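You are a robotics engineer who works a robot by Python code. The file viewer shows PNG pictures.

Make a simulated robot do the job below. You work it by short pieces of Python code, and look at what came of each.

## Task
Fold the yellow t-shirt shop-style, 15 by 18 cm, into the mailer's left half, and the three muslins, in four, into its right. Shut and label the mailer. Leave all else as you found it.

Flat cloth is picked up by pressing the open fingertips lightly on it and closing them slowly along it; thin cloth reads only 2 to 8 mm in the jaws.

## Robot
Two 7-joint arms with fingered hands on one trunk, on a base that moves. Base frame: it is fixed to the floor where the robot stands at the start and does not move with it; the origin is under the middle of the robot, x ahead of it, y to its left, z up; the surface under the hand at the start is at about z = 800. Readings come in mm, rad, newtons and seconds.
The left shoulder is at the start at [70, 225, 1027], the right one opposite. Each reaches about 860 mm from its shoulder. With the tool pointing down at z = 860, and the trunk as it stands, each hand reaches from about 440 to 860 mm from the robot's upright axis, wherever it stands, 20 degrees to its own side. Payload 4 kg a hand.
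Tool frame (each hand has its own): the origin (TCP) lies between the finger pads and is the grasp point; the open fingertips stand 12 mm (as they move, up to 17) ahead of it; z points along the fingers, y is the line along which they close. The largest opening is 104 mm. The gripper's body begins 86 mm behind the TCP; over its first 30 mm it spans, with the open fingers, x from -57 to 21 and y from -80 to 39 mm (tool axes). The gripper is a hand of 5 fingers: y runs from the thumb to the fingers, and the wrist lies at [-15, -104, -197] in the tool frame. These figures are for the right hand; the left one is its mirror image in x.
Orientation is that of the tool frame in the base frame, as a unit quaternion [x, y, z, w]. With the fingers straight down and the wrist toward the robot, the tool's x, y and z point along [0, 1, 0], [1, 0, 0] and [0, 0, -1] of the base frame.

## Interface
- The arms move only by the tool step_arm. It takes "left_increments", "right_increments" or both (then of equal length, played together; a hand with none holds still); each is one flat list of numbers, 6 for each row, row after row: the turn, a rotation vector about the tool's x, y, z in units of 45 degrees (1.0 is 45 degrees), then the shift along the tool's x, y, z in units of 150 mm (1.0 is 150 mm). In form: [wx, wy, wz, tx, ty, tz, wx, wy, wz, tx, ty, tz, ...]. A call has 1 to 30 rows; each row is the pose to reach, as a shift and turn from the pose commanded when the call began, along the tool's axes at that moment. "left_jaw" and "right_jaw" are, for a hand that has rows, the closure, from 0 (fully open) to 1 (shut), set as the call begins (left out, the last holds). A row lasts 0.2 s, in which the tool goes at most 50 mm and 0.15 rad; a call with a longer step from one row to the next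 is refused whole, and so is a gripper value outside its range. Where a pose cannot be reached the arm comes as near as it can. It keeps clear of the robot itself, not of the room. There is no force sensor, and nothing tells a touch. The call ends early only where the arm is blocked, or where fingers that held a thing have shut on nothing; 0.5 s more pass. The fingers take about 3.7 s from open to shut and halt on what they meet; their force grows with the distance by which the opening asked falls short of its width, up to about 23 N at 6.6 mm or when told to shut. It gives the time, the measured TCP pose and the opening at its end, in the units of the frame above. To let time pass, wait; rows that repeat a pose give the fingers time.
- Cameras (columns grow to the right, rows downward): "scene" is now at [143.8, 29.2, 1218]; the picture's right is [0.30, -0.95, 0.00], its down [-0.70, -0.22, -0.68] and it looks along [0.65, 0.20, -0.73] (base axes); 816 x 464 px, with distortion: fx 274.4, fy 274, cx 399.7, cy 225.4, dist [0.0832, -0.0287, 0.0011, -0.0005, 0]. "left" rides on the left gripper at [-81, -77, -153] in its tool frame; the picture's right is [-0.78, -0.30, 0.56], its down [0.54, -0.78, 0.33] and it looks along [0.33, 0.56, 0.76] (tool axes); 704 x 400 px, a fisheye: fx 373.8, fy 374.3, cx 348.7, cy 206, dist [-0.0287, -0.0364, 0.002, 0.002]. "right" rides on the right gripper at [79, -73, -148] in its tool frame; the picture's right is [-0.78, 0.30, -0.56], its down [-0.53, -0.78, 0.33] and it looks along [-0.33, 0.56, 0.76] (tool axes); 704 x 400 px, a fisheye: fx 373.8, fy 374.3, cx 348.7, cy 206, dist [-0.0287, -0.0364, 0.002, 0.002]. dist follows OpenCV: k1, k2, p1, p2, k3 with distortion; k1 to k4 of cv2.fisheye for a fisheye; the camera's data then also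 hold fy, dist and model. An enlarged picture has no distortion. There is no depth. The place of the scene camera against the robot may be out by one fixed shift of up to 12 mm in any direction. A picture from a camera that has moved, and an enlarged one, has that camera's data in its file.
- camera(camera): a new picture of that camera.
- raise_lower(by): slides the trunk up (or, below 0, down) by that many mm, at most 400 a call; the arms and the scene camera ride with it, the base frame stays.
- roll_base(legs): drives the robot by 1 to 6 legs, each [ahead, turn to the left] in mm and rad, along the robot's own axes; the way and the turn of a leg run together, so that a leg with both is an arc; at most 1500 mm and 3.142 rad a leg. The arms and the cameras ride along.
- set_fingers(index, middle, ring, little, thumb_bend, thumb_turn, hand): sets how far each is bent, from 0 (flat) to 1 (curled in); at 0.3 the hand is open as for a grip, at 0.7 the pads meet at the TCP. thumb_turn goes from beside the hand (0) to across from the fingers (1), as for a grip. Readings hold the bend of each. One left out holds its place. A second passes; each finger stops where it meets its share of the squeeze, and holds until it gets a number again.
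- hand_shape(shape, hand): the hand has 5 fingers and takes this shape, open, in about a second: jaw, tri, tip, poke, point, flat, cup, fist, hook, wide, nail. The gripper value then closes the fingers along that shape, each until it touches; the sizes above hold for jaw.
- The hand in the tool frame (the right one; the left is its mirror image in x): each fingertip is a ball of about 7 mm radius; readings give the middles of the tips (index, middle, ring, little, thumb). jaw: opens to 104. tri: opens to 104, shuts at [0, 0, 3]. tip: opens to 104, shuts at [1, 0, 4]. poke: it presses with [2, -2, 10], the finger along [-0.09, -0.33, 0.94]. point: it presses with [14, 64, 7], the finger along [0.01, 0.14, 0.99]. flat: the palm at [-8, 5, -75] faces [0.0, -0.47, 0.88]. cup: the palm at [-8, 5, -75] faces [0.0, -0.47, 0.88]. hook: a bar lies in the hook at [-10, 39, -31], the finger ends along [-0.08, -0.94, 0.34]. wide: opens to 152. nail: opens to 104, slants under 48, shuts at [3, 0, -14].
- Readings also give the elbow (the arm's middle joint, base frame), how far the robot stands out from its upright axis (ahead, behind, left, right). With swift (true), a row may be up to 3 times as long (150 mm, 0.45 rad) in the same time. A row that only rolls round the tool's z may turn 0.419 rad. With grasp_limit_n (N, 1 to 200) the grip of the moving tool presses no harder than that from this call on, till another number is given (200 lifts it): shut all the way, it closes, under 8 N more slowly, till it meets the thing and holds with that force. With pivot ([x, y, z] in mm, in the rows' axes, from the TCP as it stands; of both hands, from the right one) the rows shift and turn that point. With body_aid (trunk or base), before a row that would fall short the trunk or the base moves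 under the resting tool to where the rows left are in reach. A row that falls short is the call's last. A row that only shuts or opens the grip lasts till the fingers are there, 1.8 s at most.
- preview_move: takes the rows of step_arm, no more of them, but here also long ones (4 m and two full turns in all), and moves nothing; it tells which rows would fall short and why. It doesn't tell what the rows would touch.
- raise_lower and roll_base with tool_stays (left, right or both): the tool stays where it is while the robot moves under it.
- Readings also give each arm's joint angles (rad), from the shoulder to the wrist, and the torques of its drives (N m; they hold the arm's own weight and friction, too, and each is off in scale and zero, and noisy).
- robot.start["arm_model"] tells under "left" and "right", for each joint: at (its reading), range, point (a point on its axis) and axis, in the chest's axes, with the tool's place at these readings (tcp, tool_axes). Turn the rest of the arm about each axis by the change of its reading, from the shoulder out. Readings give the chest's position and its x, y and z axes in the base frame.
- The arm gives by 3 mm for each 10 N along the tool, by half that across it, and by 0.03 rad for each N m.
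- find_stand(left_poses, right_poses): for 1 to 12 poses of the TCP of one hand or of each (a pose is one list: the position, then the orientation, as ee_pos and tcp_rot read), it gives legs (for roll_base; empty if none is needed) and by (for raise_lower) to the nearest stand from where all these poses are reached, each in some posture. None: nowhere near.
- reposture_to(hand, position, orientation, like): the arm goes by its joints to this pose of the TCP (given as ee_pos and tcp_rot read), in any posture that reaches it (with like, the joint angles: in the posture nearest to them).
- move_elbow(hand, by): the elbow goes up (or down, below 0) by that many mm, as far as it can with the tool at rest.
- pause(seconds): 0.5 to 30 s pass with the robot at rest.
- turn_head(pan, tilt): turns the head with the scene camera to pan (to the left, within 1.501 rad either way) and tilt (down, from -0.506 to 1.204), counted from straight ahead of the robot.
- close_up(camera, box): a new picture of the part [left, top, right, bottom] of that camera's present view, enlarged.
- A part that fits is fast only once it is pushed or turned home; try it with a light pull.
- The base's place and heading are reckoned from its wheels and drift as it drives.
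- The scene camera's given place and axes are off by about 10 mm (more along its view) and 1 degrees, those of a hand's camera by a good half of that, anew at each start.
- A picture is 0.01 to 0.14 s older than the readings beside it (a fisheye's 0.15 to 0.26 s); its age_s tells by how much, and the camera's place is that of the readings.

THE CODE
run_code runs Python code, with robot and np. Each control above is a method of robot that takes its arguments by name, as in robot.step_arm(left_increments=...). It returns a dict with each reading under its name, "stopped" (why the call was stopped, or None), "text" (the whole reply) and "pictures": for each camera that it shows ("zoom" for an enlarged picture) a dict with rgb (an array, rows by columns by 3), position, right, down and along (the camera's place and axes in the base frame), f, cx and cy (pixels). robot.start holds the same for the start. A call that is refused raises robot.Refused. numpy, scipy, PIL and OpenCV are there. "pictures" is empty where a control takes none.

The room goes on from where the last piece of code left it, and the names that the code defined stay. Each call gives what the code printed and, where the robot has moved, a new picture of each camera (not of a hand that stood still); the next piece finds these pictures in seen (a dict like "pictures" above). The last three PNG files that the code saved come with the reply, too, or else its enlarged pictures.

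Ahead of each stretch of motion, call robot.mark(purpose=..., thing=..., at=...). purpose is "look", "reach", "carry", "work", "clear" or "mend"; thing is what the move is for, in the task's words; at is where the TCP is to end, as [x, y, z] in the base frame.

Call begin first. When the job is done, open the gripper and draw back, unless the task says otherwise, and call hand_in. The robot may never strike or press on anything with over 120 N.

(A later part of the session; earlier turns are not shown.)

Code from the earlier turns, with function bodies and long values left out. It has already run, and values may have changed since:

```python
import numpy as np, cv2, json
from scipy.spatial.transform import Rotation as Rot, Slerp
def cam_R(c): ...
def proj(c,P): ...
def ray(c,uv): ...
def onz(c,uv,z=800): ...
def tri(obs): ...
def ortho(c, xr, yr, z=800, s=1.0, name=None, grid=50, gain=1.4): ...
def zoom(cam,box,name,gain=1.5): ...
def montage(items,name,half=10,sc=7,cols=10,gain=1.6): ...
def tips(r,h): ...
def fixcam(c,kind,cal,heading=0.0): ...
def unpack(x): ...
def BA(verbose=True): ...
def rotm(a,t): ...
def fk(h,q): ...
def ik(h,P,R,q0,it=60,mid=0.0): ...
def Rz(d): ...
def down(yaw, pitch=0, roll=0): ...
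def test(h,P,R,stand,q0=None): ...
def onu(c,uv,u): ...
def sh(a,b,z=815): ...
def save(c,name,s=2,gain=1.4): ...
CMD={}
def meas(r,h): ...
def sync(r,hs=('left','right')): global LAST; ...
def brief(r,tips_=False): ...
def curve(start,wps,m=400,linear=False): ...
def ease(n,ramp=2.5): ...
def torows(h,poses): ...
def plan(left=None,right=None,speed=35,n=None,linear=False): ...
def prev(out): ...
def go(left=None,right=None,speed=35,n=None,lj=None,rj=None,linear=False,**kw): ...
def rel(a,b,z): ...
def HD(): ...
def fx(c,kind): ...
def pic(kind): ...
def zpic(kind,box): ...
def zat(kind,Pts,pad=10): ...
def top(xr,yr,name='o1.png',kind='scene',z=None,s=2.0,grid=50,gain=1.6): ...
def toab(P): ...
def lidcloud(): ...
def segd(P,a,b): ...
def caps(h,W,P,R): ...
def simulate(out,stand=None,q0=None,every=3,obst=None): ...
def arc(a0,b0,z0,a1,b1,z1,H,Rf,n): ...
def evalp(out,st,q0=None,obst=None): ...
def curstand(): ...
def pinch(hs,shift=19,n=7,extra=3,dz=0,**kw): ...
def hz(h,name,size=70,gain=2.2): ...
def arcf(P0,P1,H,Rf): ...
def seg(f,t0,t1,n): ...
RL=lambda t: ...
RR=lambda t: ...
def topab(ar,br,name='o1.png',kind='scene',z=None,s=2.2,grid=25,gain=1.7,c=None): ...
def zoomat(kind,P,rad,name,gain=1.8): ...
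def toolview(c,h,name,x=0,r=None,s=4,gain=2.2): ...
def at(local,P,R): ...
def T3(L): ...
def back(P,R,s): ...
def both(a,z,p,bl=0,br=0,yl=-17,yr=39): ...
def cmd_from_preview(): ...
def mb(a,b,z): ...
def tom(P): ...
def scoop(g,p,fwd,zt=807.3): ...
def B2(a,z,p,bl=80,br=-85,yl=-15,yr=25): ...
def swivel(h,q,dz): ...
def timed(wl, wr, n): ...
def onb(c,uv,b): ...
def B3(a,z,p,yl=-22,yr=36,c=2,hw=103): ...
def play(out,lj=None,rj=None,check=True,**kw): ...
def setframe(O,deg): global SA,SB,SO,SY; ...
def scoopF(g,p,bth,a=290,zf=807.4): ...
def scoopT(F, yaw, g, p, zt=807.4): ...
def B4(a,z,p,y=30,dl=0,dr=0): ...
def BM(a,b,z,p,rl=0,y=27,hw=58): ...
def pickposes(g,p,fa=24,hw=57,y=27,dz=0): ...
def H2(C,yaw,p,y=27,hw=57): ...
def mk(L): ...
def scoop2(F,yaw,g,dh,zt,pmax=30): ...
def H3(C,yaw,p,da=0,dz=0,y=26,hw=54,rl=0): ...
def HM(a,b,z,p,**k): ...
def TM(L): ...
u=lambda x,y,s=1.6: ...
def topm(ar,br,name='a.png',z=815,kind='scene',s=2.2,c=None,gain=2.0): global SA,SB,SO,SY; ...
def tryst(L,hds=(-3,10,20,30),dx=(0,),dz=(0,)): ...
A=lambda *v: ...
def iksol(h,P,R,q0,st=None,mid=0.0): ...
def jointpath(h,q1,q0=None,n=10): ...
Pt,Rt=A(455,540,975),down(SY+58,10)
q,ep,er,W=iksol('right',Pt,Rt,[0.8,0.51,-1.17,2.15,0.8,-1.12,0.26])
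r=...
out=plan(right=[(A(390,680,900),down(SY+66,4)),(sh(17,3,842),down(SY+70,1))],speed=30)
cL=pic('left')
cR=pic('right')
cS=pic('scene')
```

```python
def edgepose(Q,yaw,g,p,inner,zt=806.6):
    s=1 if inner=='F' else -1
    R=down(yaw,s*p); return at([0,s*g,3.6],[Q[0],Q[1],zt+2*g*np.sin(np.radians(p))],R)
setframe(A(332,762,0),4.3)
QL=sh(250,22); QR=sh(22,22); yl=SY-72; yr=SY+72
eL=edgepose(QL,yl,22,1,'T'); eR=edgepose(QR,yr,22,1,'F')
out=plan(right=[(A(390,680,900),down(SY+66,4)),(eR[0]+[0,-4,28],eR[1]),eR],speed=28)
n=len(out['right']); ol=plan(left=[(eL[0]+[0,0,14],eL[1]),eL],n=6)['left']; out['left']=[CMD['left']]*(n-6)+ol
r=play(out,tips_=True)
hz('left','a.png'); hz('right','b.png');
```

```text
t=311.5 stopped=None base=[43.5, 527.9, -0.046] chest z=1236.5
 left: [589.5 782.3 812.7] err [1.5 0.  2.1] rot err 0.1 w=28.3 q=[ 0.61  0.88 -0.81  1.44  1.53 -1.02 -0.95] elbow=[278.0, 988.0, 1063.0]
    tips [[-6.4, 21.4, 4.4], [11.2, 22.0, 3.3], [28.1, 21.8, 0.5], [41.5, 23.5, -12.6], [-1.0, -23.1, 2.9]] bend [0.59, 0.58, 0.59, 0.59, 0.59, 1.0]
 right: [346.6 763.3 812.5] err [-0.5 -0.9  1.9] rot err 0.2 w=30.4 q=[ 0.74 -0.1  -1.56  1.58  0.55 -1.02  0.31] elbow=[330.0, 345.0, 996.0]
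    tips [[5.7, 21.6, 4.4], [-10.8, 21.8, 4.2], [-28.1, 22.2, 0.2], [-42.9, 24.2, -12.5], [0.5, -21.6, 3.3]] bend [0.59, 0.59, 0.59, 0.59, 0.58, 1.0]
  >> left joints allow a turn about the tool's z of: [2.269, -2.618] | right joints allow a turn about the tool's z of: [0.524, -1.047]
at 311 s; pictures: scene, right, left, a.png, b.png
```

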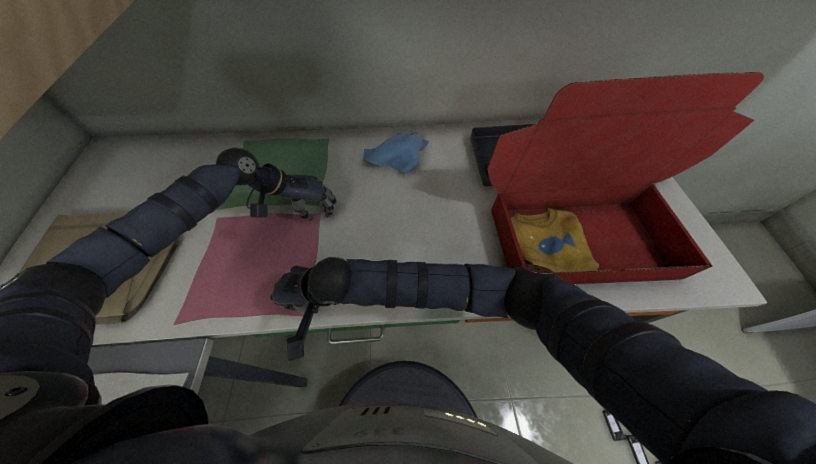

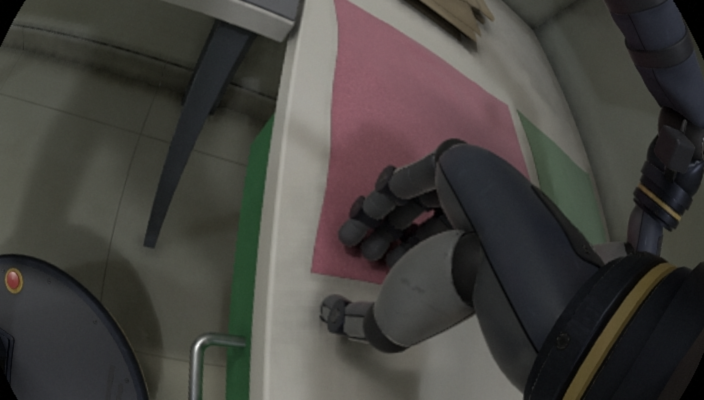

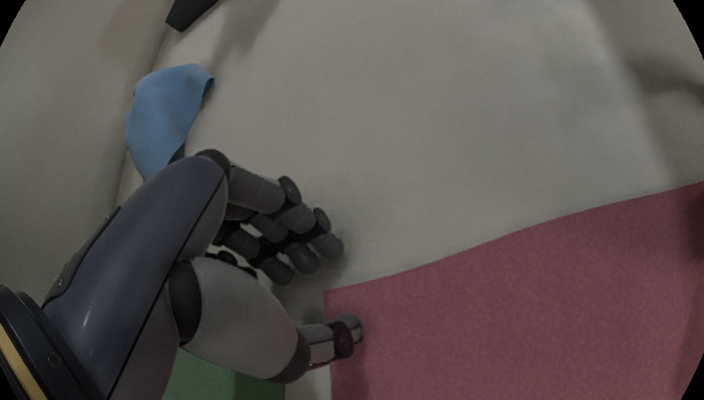

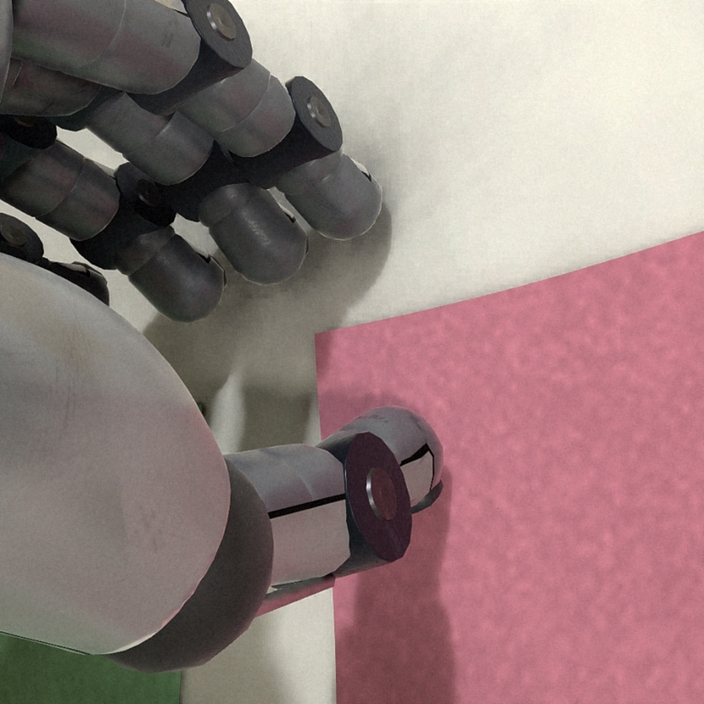

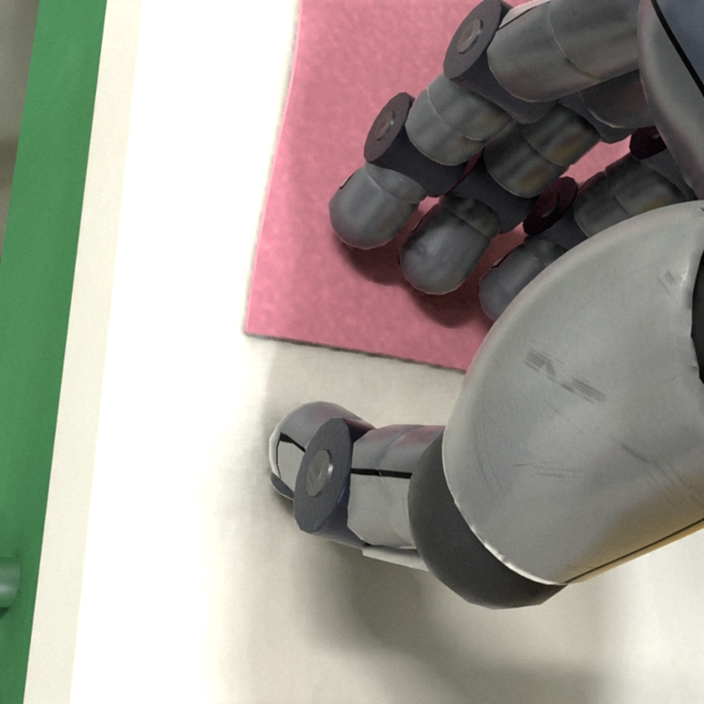

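```python
def closeedge(spec,g0=22,g1=7.5,p0=1,p1=12,zt=807.2,extra=1):
    n=(g0-g1)*2/28/0.2; ts=[min(1,(i+.9)/n) for i in range(int(np.ceil(n))+extra)]
    out={h:[edgepose(Q,yw,g0+(g1-g0)*t,p0+(p1-p0)*max(0,(t-.4)/.6),inner,zt) for t in ts] for h,(Q,yw,inner) in spec.items()}
    return play(out,lj=1 if 'left' in spec else None,rj=1 if 'right' in spec else None,tips_=True)
r=closeedge({'left':(QL,yl,'T'),'right':(QR,yr,'F')})
hz('left','a.png'); hz('right','b.png');
```

```text
t=313.3 stopped=None base=[43.5, 527.9, -0.046] chest z=1236.4
 left: [584.1 795.3 814.1] err [1.4 0.1 1.8] rot err 0.2 w=0.0 q=[ 0.7   0.86 -0.89  1.46  1.37 -1.14 -0.79] elbow=[294.0, 984.0, 1071.0]
    tips [[-8.1, 3.8, 3.4], [11.1, 0.3, 4.3], [27.8, -1.1, 0.5], [41.6, 2.1, -12.4], [0.1, -2.3, 2.6]] bend [0.7, 0.72, 0.72, 0.72, 0.7, 1.0]
 right: [350.  777.9 814.9] err [-0.4  0.2  2.6] rot err 0.4 w=0.0 q=[ 0.67 -0.04 -1.55  1.6   0.44 -0.82  0.3 ] elbow=[315.0, 326.0, 979.0]
    tips [[6.1, 3.8, 5.0], [-10.9, 0.3, 4.8], [-28.2, -0.4, -0.3], [-43.2, 1.8, -11.9], [-0.3, -5.8, 4.0]] bend [0.7, 0.71, 0.72, 0.72, 0.7, 1.0]
  >> left joints allow a turn about the tool's z of: [2.269, -2.443] | right joints allow a turn about the tool's z of: [0.524, -1.222]
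at 313 s; pictures: scene, right, left, a.png, b.png
```

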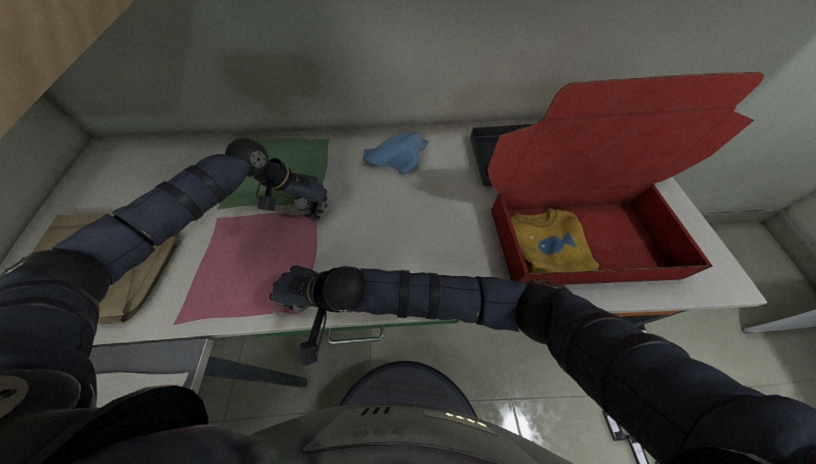

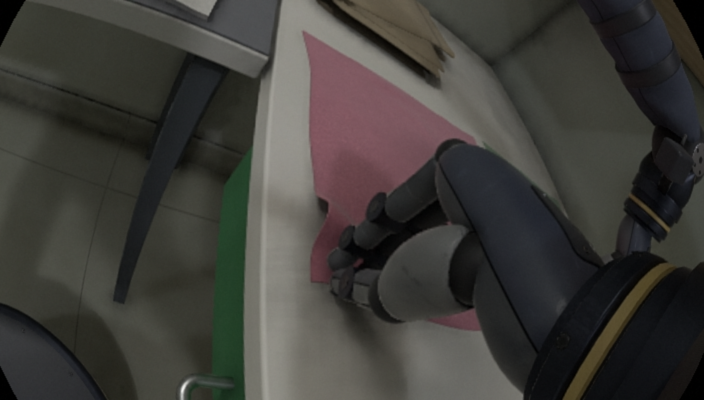

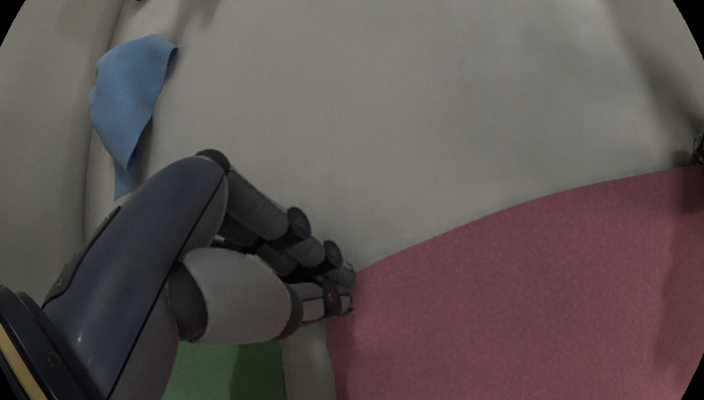

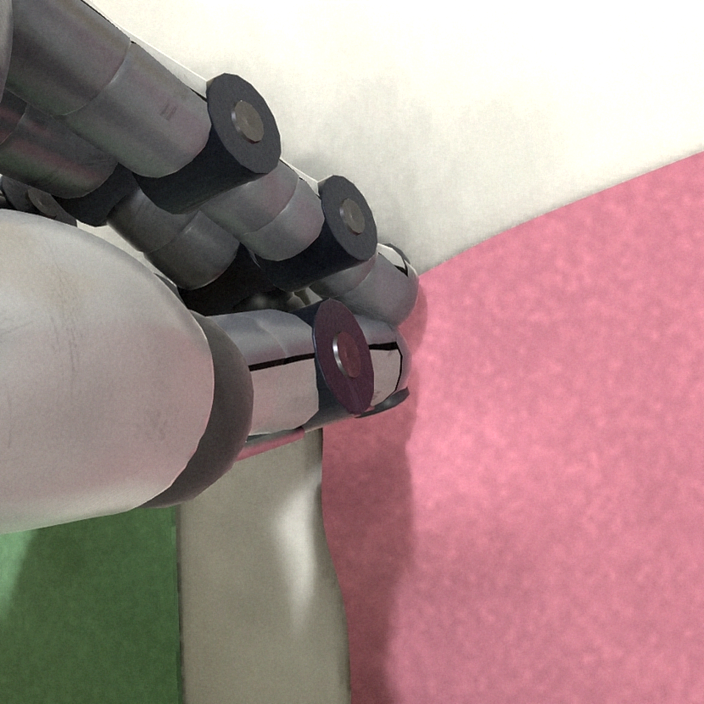

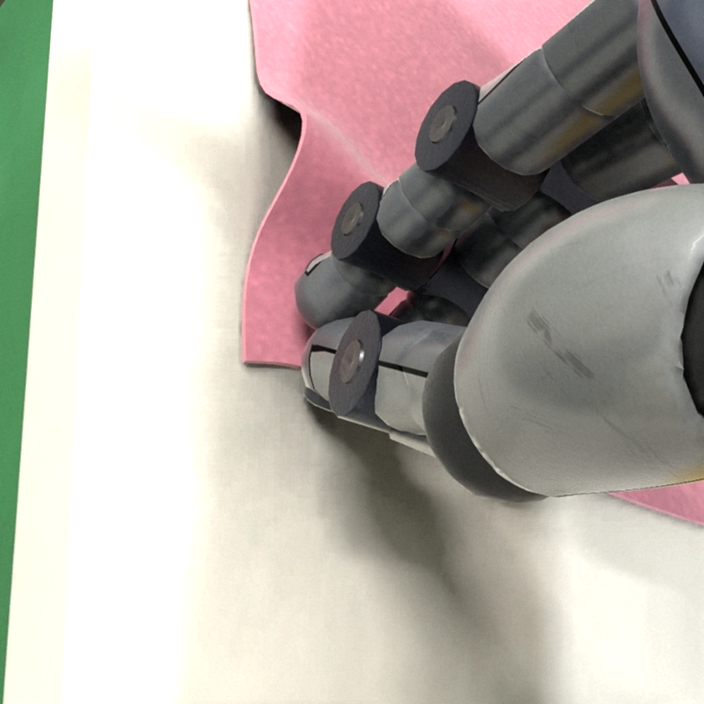

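```python
robot.mark(purpose='mend',thing='pink muslin',at=list(map(float,sh(24,25,811))))
yl=SY-76; yr=SY+78
QL=sh(243,54); QR=sh(26,54)
eL=edgepose(QL,yl,30.5,2,'T'); eR=edgepose(QR,yr,30.5,-1,'F')
up=lambda e,d:(e[0]+[0,0,d],e[1])
out=plan(left=[up(CMD['left'],10),up(eL,14)],right=[up(CMD['right'],12),up(eR,16)],n=8)
r=play(out,lj=0.55,rj=0.55,tips_=True)
hz('left','a.png',85); hz('right','b.png',85);
```

```text
t=315.2 stopped=None base=[43.5, 527.9, -0.046] chest z=1236.1
 left: [581.9 805.5 826.2] err [2.  0.5 0.9] rot err 0.3 w=45.8 q=[ 0.62  0.92 -0.79  1.44  1.59 -1.09 -1.04] elbow=[273.0, 999.0, 1073.0]
    tips [[-6.4, 30.3, 3.8], [11.0, 29.7, 4.3], [26.8, 31.0, -0.1], [42.9, 32.5, -12.6], [0.5, -31.3, 3.1]] bend [0.52, 0.52, 0.52, 0.52, 0.52, 1.0]
 right: [349.8 787.3 824.7] err [-0.  -0.3 -1. ] rot err 0.3 w=44.4 q=[ 0.82 -0.2  -1.58  1.47  0.72 -1.01  0.19] elbow=[346.0, 375.0, 1019.0]
    tips [[6.5, 29.4, 3.6], [-11.4, 31.7, 4.3], [-27.2, 30.8, 0.9], [-43.0, 33.0, -11.9], [0.3, -31.0, 3.3]] bend [0.52, 0.52, 0.52, 0.52, 0.53, 1.0]
  >> left joints allow a turn about the tool's z of: [2.269, -2.618] | right joints allow a turn about the tool's z of: [0.349, -0.524]
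at 315 s; pictures: scene, right, left, a.png, b.png
```

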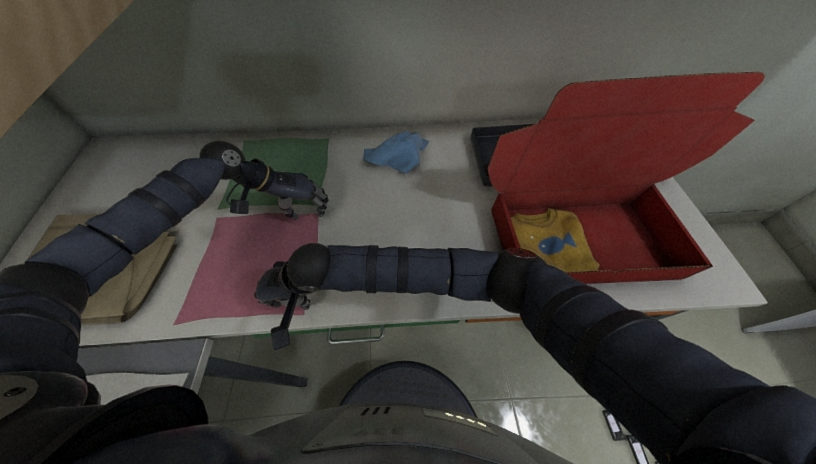

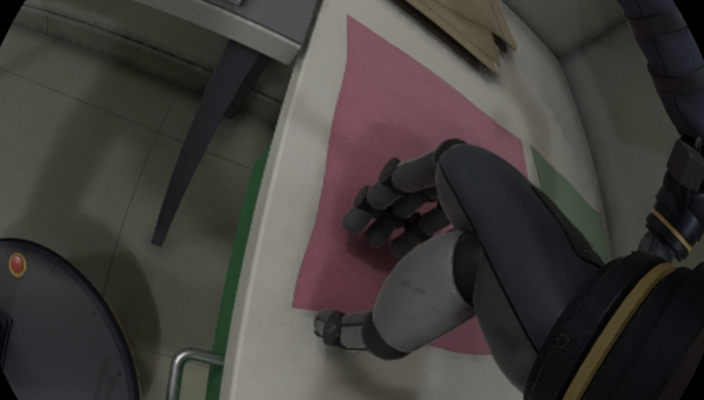

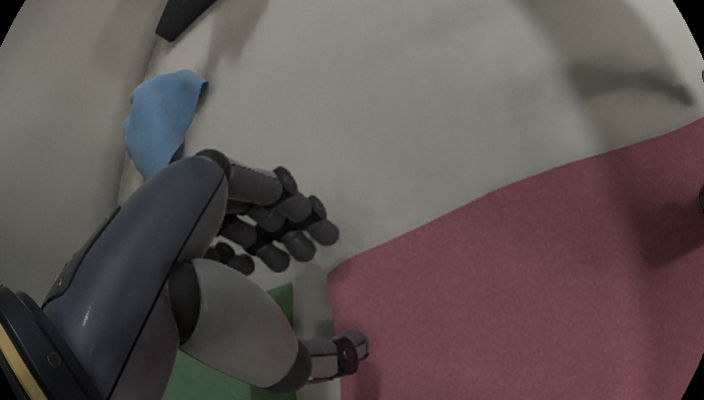

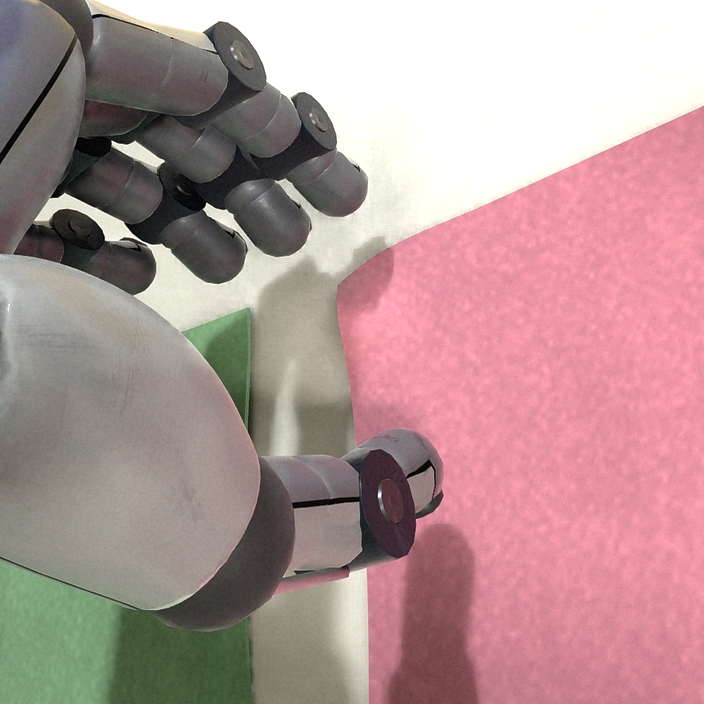

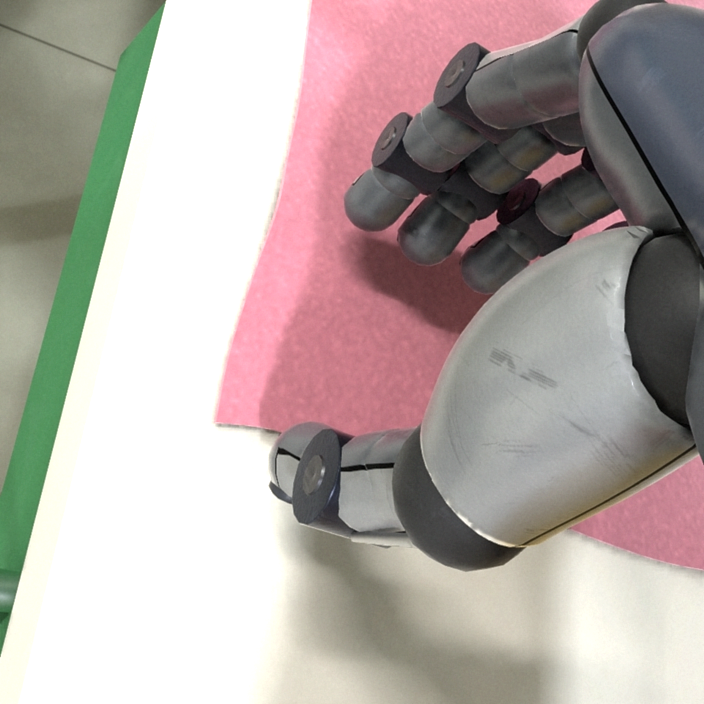

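```python
cL=pic('left'); cR=pic('right')
FR=onz(cL,(327,274),801)[0]; NR=onz(cR,(293,307),801)[0]; print(FR,NR,toab(FR),toab(NR))
QL=sh(toab(FR)[0]-27,toab(FR)[1]+50); QR=sh(toab(NR)[0]+27,toab(NR)[1]+52)
def edgepose(Q,yaw,g,p,inner,zt=810.5):
    # p is the true pitch; zt the height of the TCP
    s=1 if inner=='F' else -1
    R=down(yaw,p); P,_=at([0,s*g,3.6],[Q[0],Q[1],0],R); P[2]=zt; return P,R
eL=edgepose(QL,yl,30.5,-2.5,'T',810.0); eR=edgepose(QR,yr,30.5,-0.5,'F',810.0)
r=go(left=[eL],right=[eR],n=4,tips_=True)
hz('left','a.png',85); hz('right','b.png',85);
```

```text
[601.385 790.567 801.   ] [332.335 764.316 801.   ] [270.769   8.288] [0.507 2.284]
t=316.5 stopped=None base=[43.5, 527.9, -0.046] chest z=1236.2
 left: [582.3 808.6 813.3] err [ 2.  -0.7  3.3] rot err 0.5 w=46.2 q=[ 0.61  0.91 -0.79  1.4   1.59 -1.08 -1.08] elbow=[274.0, 995.0, 1068.0]
    tips [[-6.4, 30.3, 3.8], [11.0, 29.7, 4.3], [26.8, 31.0, -0.1], [42.9, 32.5, -12.6], [0.5, -31.3, 3.1]] bend [0.52, 0.52, 0.52, 0.52, 0.52, 1.0]
 right: [350.9 787.9 812.2] err [-0.4 -0.1  2.2] rot err 0.7 w=45.5 q=[ 0.8  -0.19 -1.59  1.44  0.69 -0.97  0.18] elbow=[341.0, 373.0, 1013.0]
    tips [[6.5, 29.4, 3.6], [-11.4, 30.4, 3.8], [-27.2, 30.8, 0.9], [-43.0, 33.0, -11.9], [0.3, -31.0, 3.3]] bend [0.53, 0.52, 0.52, 0.52, 0.53, 1.0]
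  >> left joints allow a turn about the tool's z of: [2.269, -2.618] | right joints allow a turn about the tool's z of: [0.349, -0.524]
at 317 s; pictures: scene, right, left, a.png, b.png
```

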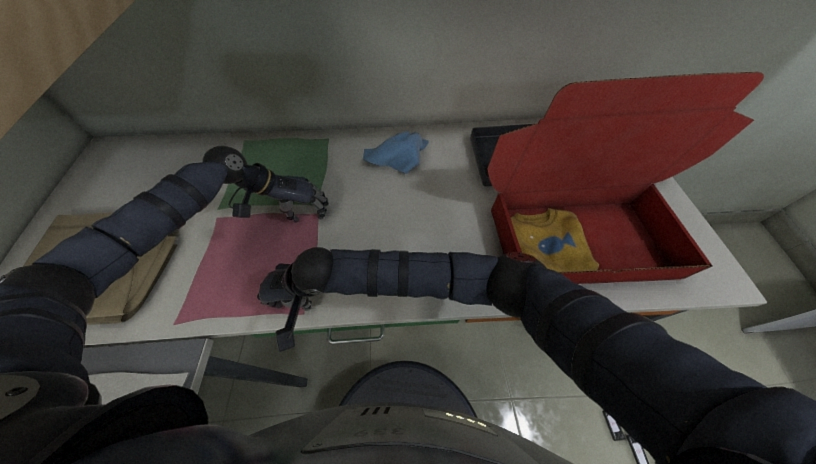

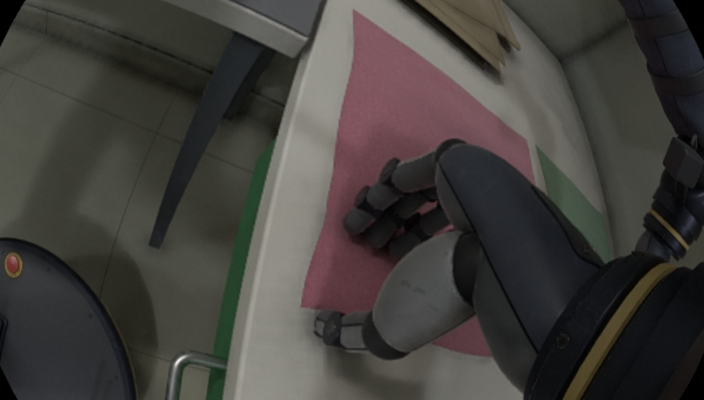

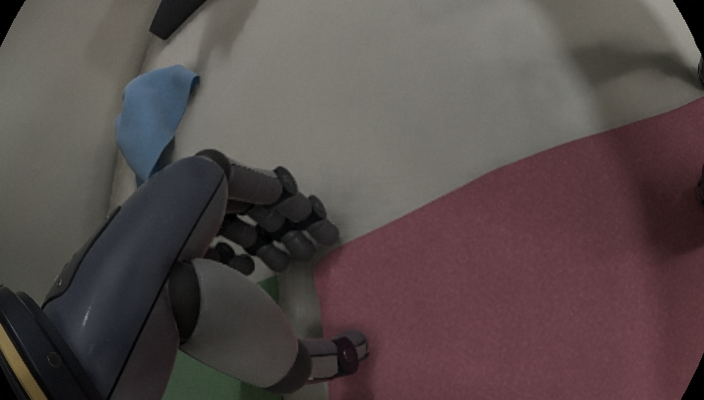

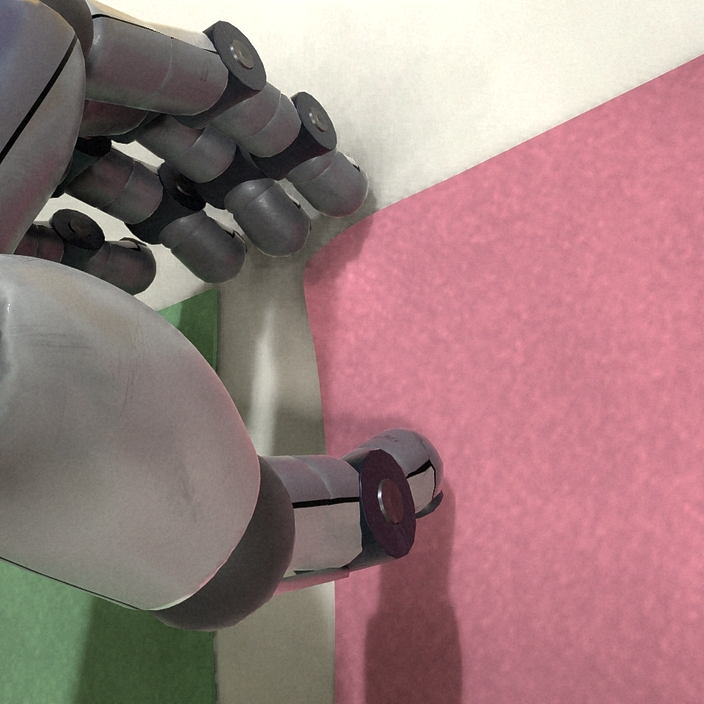

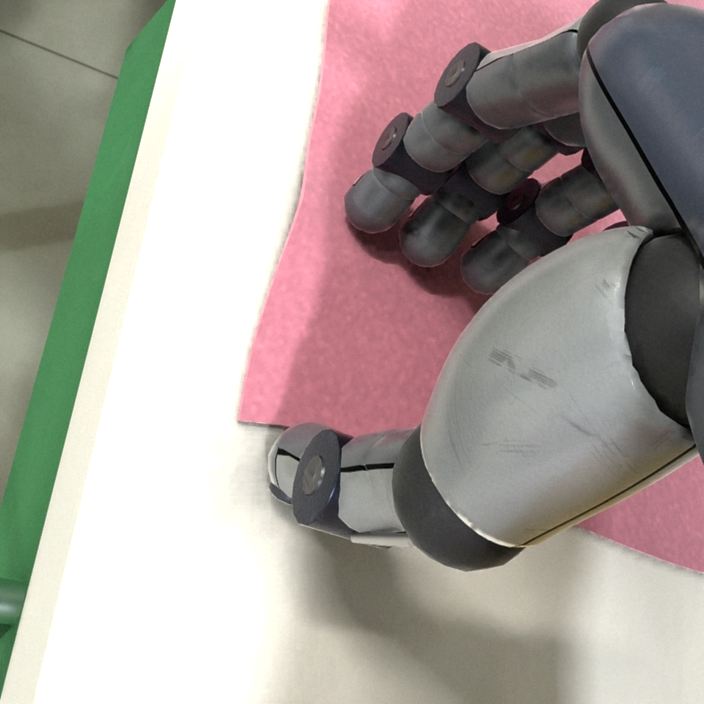

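```python
def closeedge(spec,g0,g1,jaw,z0=810.3,z1=810.6,extra=1):
    n=(g0-g1)*2/28/0.2; ts=[min(1,(i+.9)/n) for i in range(int(np.ceil(n))+extra)]
    out={h:[edgepose(Q,yw,g0+(g1-g0)*t,p0+(p1-p0)*t,inner,z0+(z1-z0)*t) for t in ts] for h,(Q,yw,inner,p0,p1) in spec.items()}
    return play(out,lj=jaw if 'left' in spec else None,rj=jaw if 'right' in spec else None,tips_=True)
r=closeedge({'left':(QL,yl,'T',-2.5,-3),'right':(QR,yr,'F',-.5,-.5)},30.5,17.5,0.8,extra=0)
hz('left','a.png',85); hz('right','b.png',85);
```

```text
t=318.1 stopped=None base=[43.5, 527.9, -0.046] chest z=1236.1
 left: [577.7 822.2 813.5] err [1.4 0.6 2.9] rot err 0.5 w=18.9 q=[ 0.6   0.93 -0.78  1.41  1.6  -1.09 -1.09] elbow=[268.0, 1001.0, 1072.0]
    tips [[-5.6, 17.2, 4.2], [10.9, 18.5, 4.1], [27.2, 18.7, -0.1], [43.9, 20.1, -11.9], [0.3, -19.6, 4.4]] bend [0.61, 0.61, 0.62, 0.62, 0.63, 1.0]
 right: [352.7 800.7 811.3] err [-0.3 -0.2  0.7] rot err 0.5 w=13.6 q=[ 0.8  -0.23 -1.59  1.39  0.7  -0.96  0.16] elbow=[339.0, 386.0, 1016.0]
    tips [[5.7, 10.6, 2.8], [-11.8, 12.8, 3.4], [-26.9, 10.9, 0.7], [-42.5, 12.7, -12.5], [1.4, -6.3, 1.6]] bend [0.69, 0.67, 0.67, 0.68, 0.66, 1.0]
  >> left joints allow a turn about the tool's z of: [2.269, -2.618] | right joints allow a turn about the tool's z of: [0.175, -0.349]
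at 318 s; pictures: scene, right, left, a.png, b.png
```

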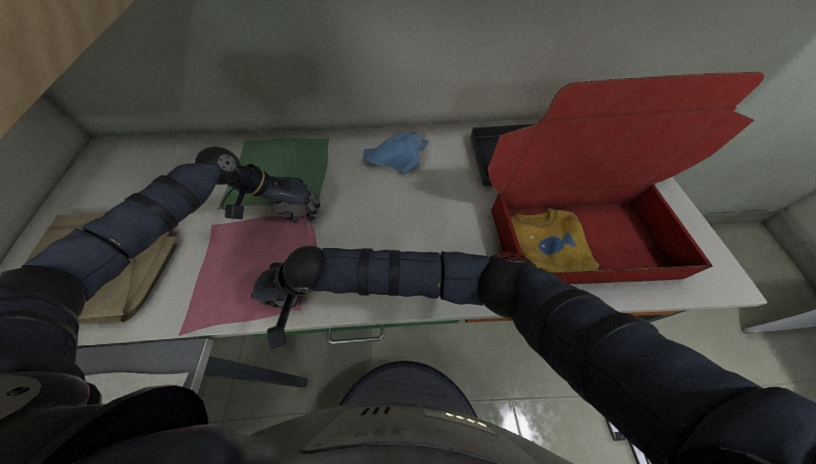

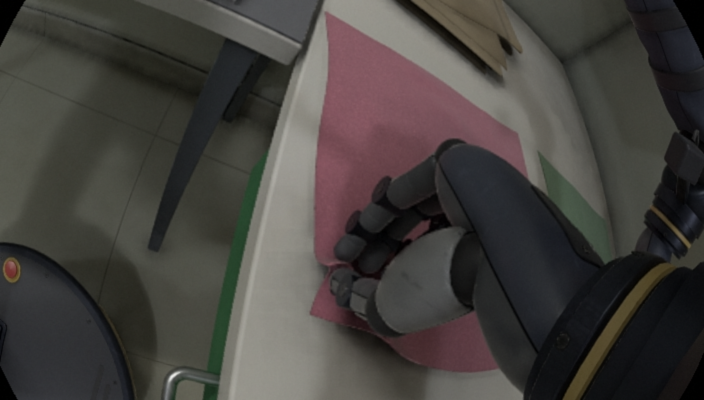

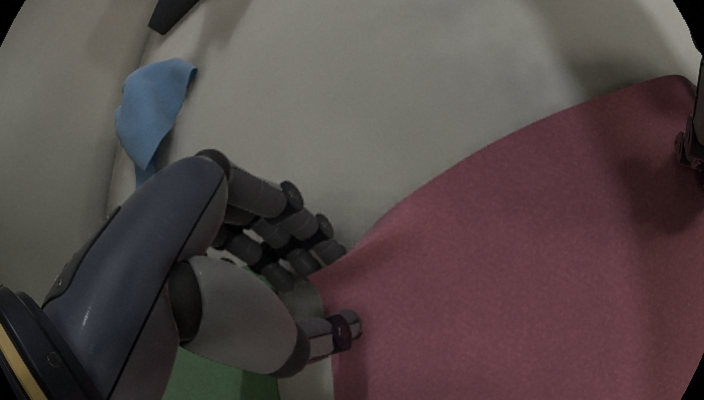

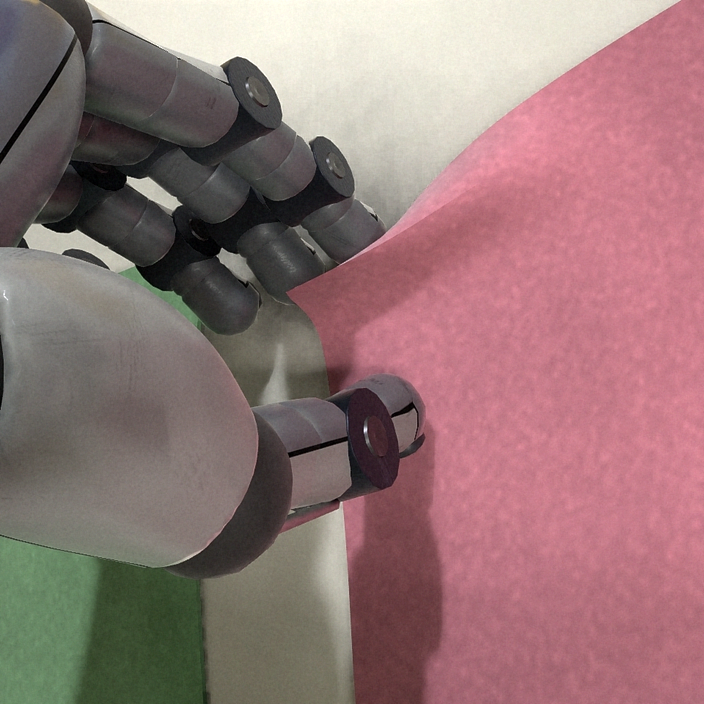

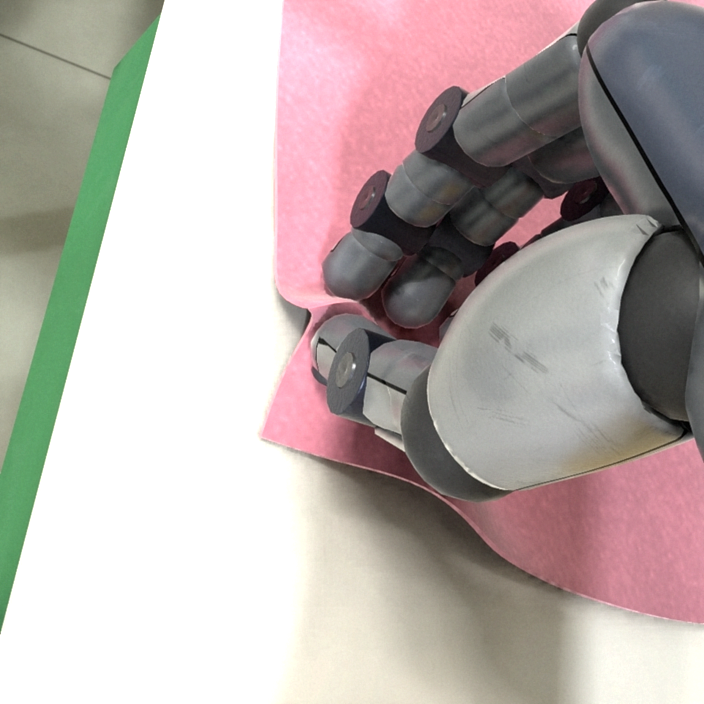

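```python
outL=[edgepose(QL,yl,17.5-10*t,-3-3*t,'T',810.8+.5*t) for t in (.25,.55,.85,1,1)]
outR=[edgepose(QR,yr,17.5-4*t,-.5,'F',810.6) for t in (.25,.55,.85,1,1)]
r=play({'left':outL,'right':outR},lj=1,rj=1,tips_=True)
hz('left','a.png',85); hz('right','b.png',85);
```

```text
t=319.8 stopped=None base=[43.5, 527.9, -0.046] chest z=1236.1
 left: [574.5 831.  813. ] err [1.3 0.  1.7] rot err 0.3 w=0.0 q=[ 0.61  0.94 -0.8   1.42  1.55 -1.11 -1.05] elbow=[270.0, 1003.0, 1076.0]
    tips [[-7.0, 4.4, 5.1], [12.4, 2.1, 4.5], [26.5, 0.3, -0.6], [42.3, 2.0, -12.1], [1.7, -5.9, 3.2]] bend [0.7, 0.71, 0.72, 0.72, 0.7, 1.0]
 right: [353.3 804.3 812. ] err [-0.3 -0.5  1.4] rot err 0.4 w=6.6 q=[ 0.8  -0.24 -1.58  1.37  0.71 -0.96  0.16] elbow=[339.0, 390.0, 1017.0]
    tips [[5.9, 10.3, 3.1], [-11.5, 8.7, 2.8], [-26.7, 6.0, 2.1], [-43.7, 7.5, -12.1], [0.7, -3.9, 0.6]] bend [0.69, 0.69, 0.7, 0.7, 0.69, 1.0]
  >> left joints allow a turn about the tool's z of: [2.269, -2.618] | right joints allow a turn about the tool's z of: [0.0, -0.349]
at 320 s; pictures: scene, right, left, a.png, b.png
```

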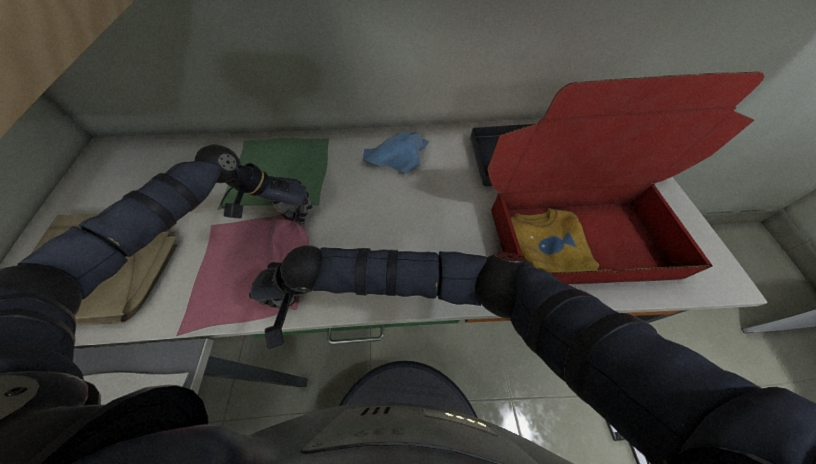

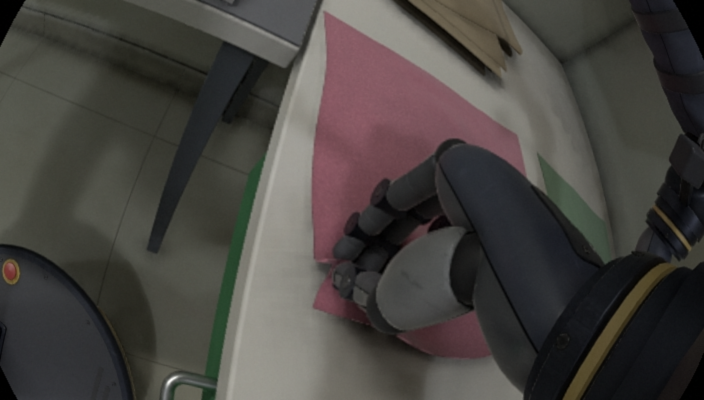

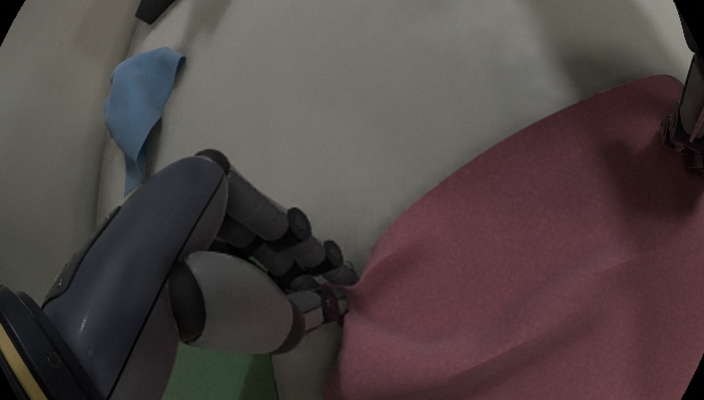

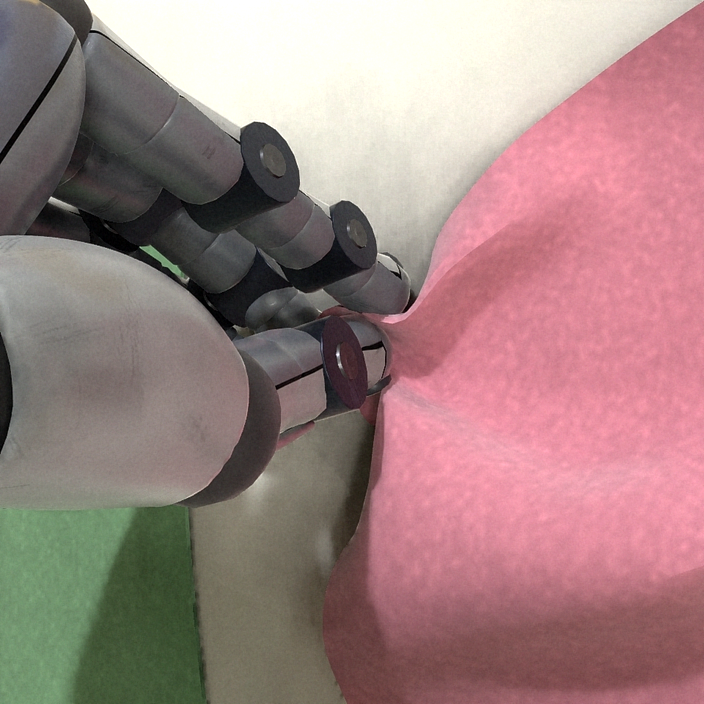

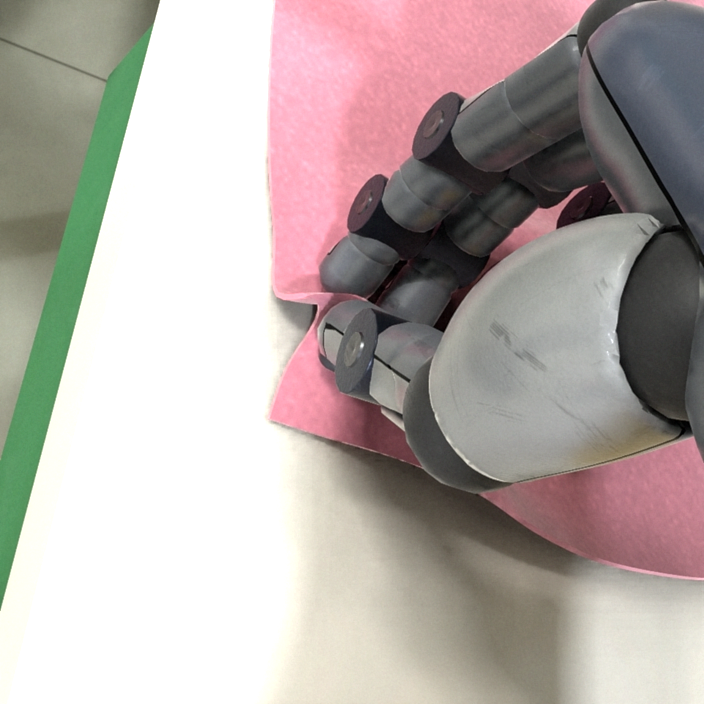

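```python
robot.mark(purpose='carry',thing='pink muslin',at=[685.,525.,845.])
PL,RL_=CMD['left']; PR,RR_=CMD['right']
wl=[(PL+[3,-8,16],down(yl,-4)),(PL+[25,-45,34],down(yl,-6))]
wr=[(PR+[3,-8,16],down(yr,2)),(PR+[25,-35,34],down(yr,6))]
r=play(timed(wl,wr,7),tips_=True)
hz('left','a.png',100); hz('right','b.png',100);
```

```text
t=321.9 stopped=None base=[43.5, 527.9, -0.046] chest z=1236.1
 left: [599.6 786.5 846.8] err [1.4 0.5 1.5] rot err 0.3 w=0.0 q=[ 0.72  0.86 -0.83  1.44  1.48 -1.18 -0.92] elbow=[299.0, 983.0, 1075.0]
    tips [[-7.0, 4.4, 5.1], [12.4, 2.1, 4.5], [26.5, 0.3, -0.6], [42.3, 2.0, -12.1], [1.7, -5.9, 3.2]] bend [0.69, 0.71, 0.72, 0.72, 0.7, 1.0]
 right: [378.5 769.  843.7] err [-0.1 -0.8 -0.9] rot err 0.5 w=6.3 q=[ 0.83 -0.08 -1.52  1.56  0.74 -0.92  0.13] elbow=[353.0, 335.0, 1016.0]
    tips [[3.8, 11.1, 4.3], [-11.5, 8.7, 2.8], [-27.1, 4.4, 1.5], [-42.7, 6.5, -12.4], [-0.5, -3.2, -0.5]] bend [0.68, 0.69, 0.7, 0.7, 0.69, 1.0]
  >> left joints allow a turn about the tool's z of: [2.269, -2.443] | right joints allow a turn about the tool's z of: [0.698, -1.047]
at 322 s; pictures: scene, right, left, a.png, b.png
```

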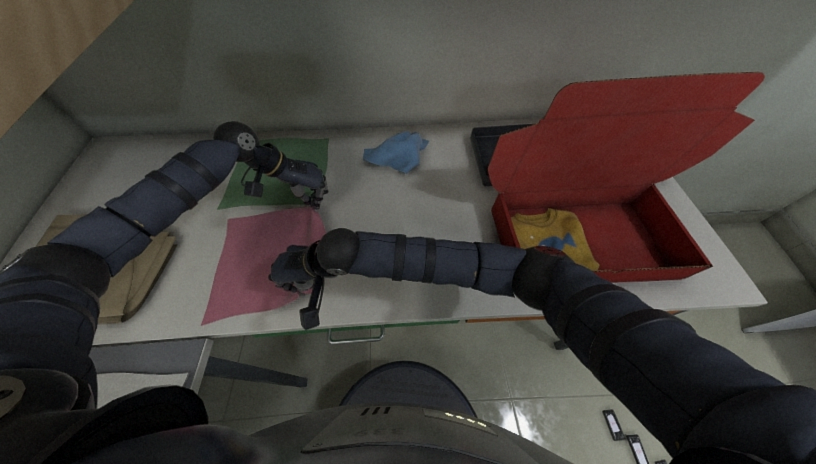

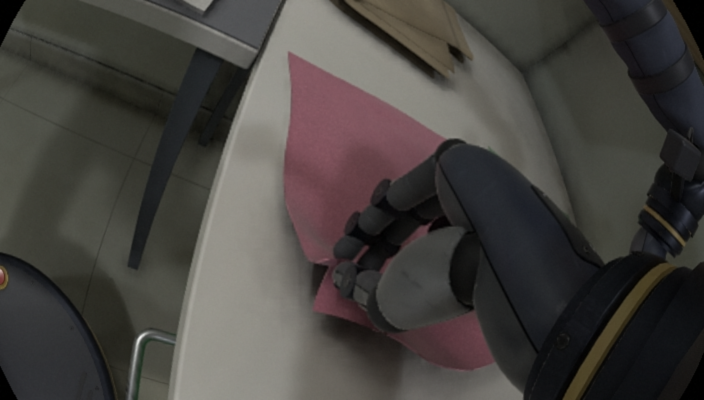

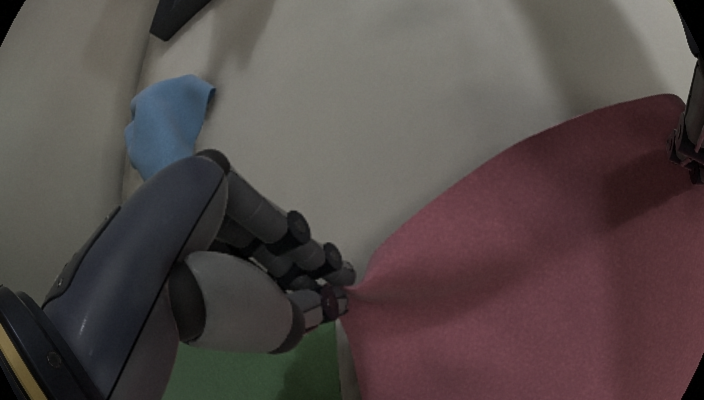

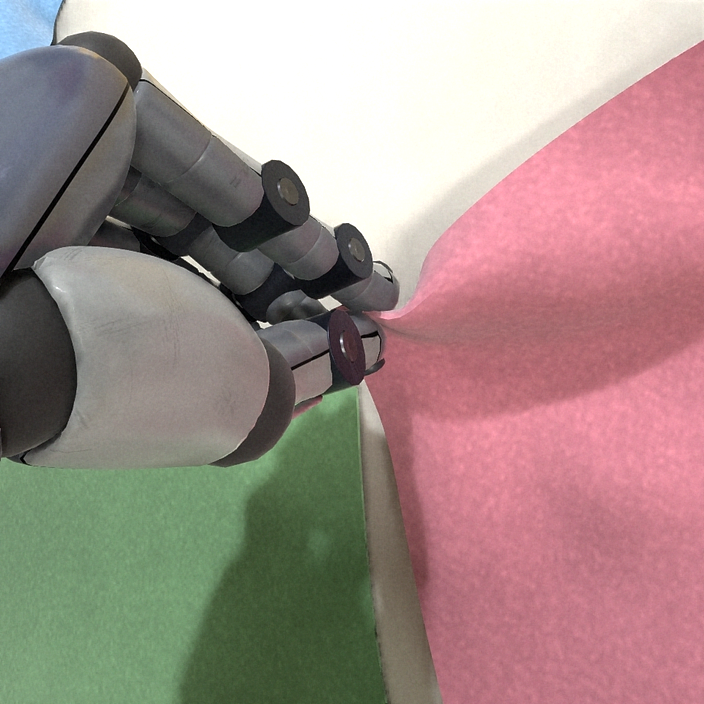

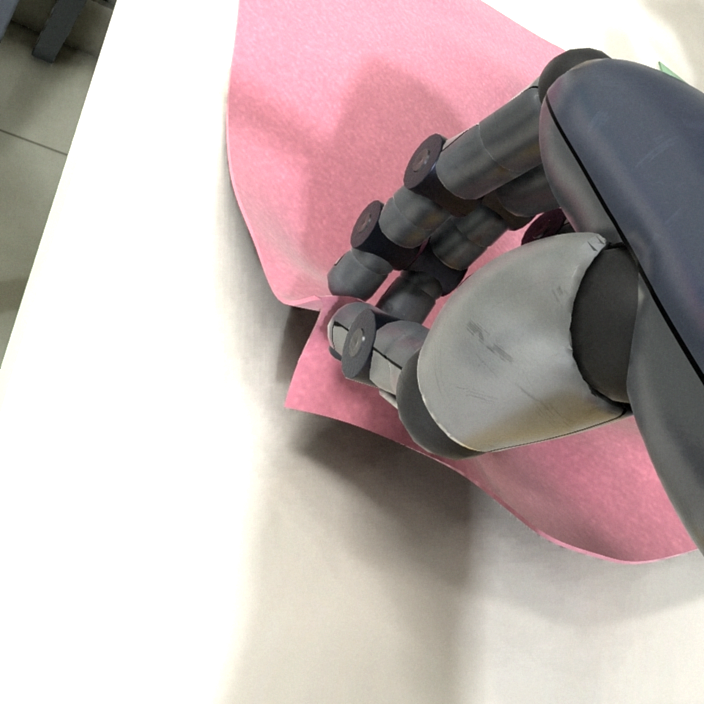

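```python
wl=[(A(660,700,846),down(yl,-6)),(A(688,610,846),down(yl,-6)),(A(694,520,844),down(yl,-6))]
wr=[(A(440,683,846),down(yr,6)),(A(468,593,846),down(yr,6)),(A(474,503,844),down(yr,6))]
out=timed(wl,wr,14); print(evalp(out,curstand())[:2])
r=play(out)
top((380,800),(400,860),'a.png',z=801,s=2)
```

```text
({'left': [0, (0.54, 2), (84, 'upper-cab')], 'right': [0, (0.34, 2), (104, 'upper-lid')]}, (78, 'cam-palm'))
t=325.1 stopped=None base=[43.5, 527.9, -0.046] chest z=1236.3
 left: [695.6 519.7 845.7] err [ 1.6 -0.3  1.7] rot err 0.3 w=0.0 q=[ 1.04  0.13 -1.    0.82  1.22 -1.11 -0.75] elbow=[419.0, 763.0, 1079.0]
 right: [474.8 502.6 843.9] err [ 0.8 -0.4 -0.1] rot err 0.3 w=6.3 q=[ 0.94  0.64 -1.42  1.82  1.34 -0.76 -0.47] elbow=[324.0, 109.0, 1075.0]
  >> left joints allow a turn about the tool's z of: [0.349, -2.094] | right joints allow a turn about the tool's z of: [2.269, -2.967]
at 325 s; pictures: scene, right, left, a.png
```

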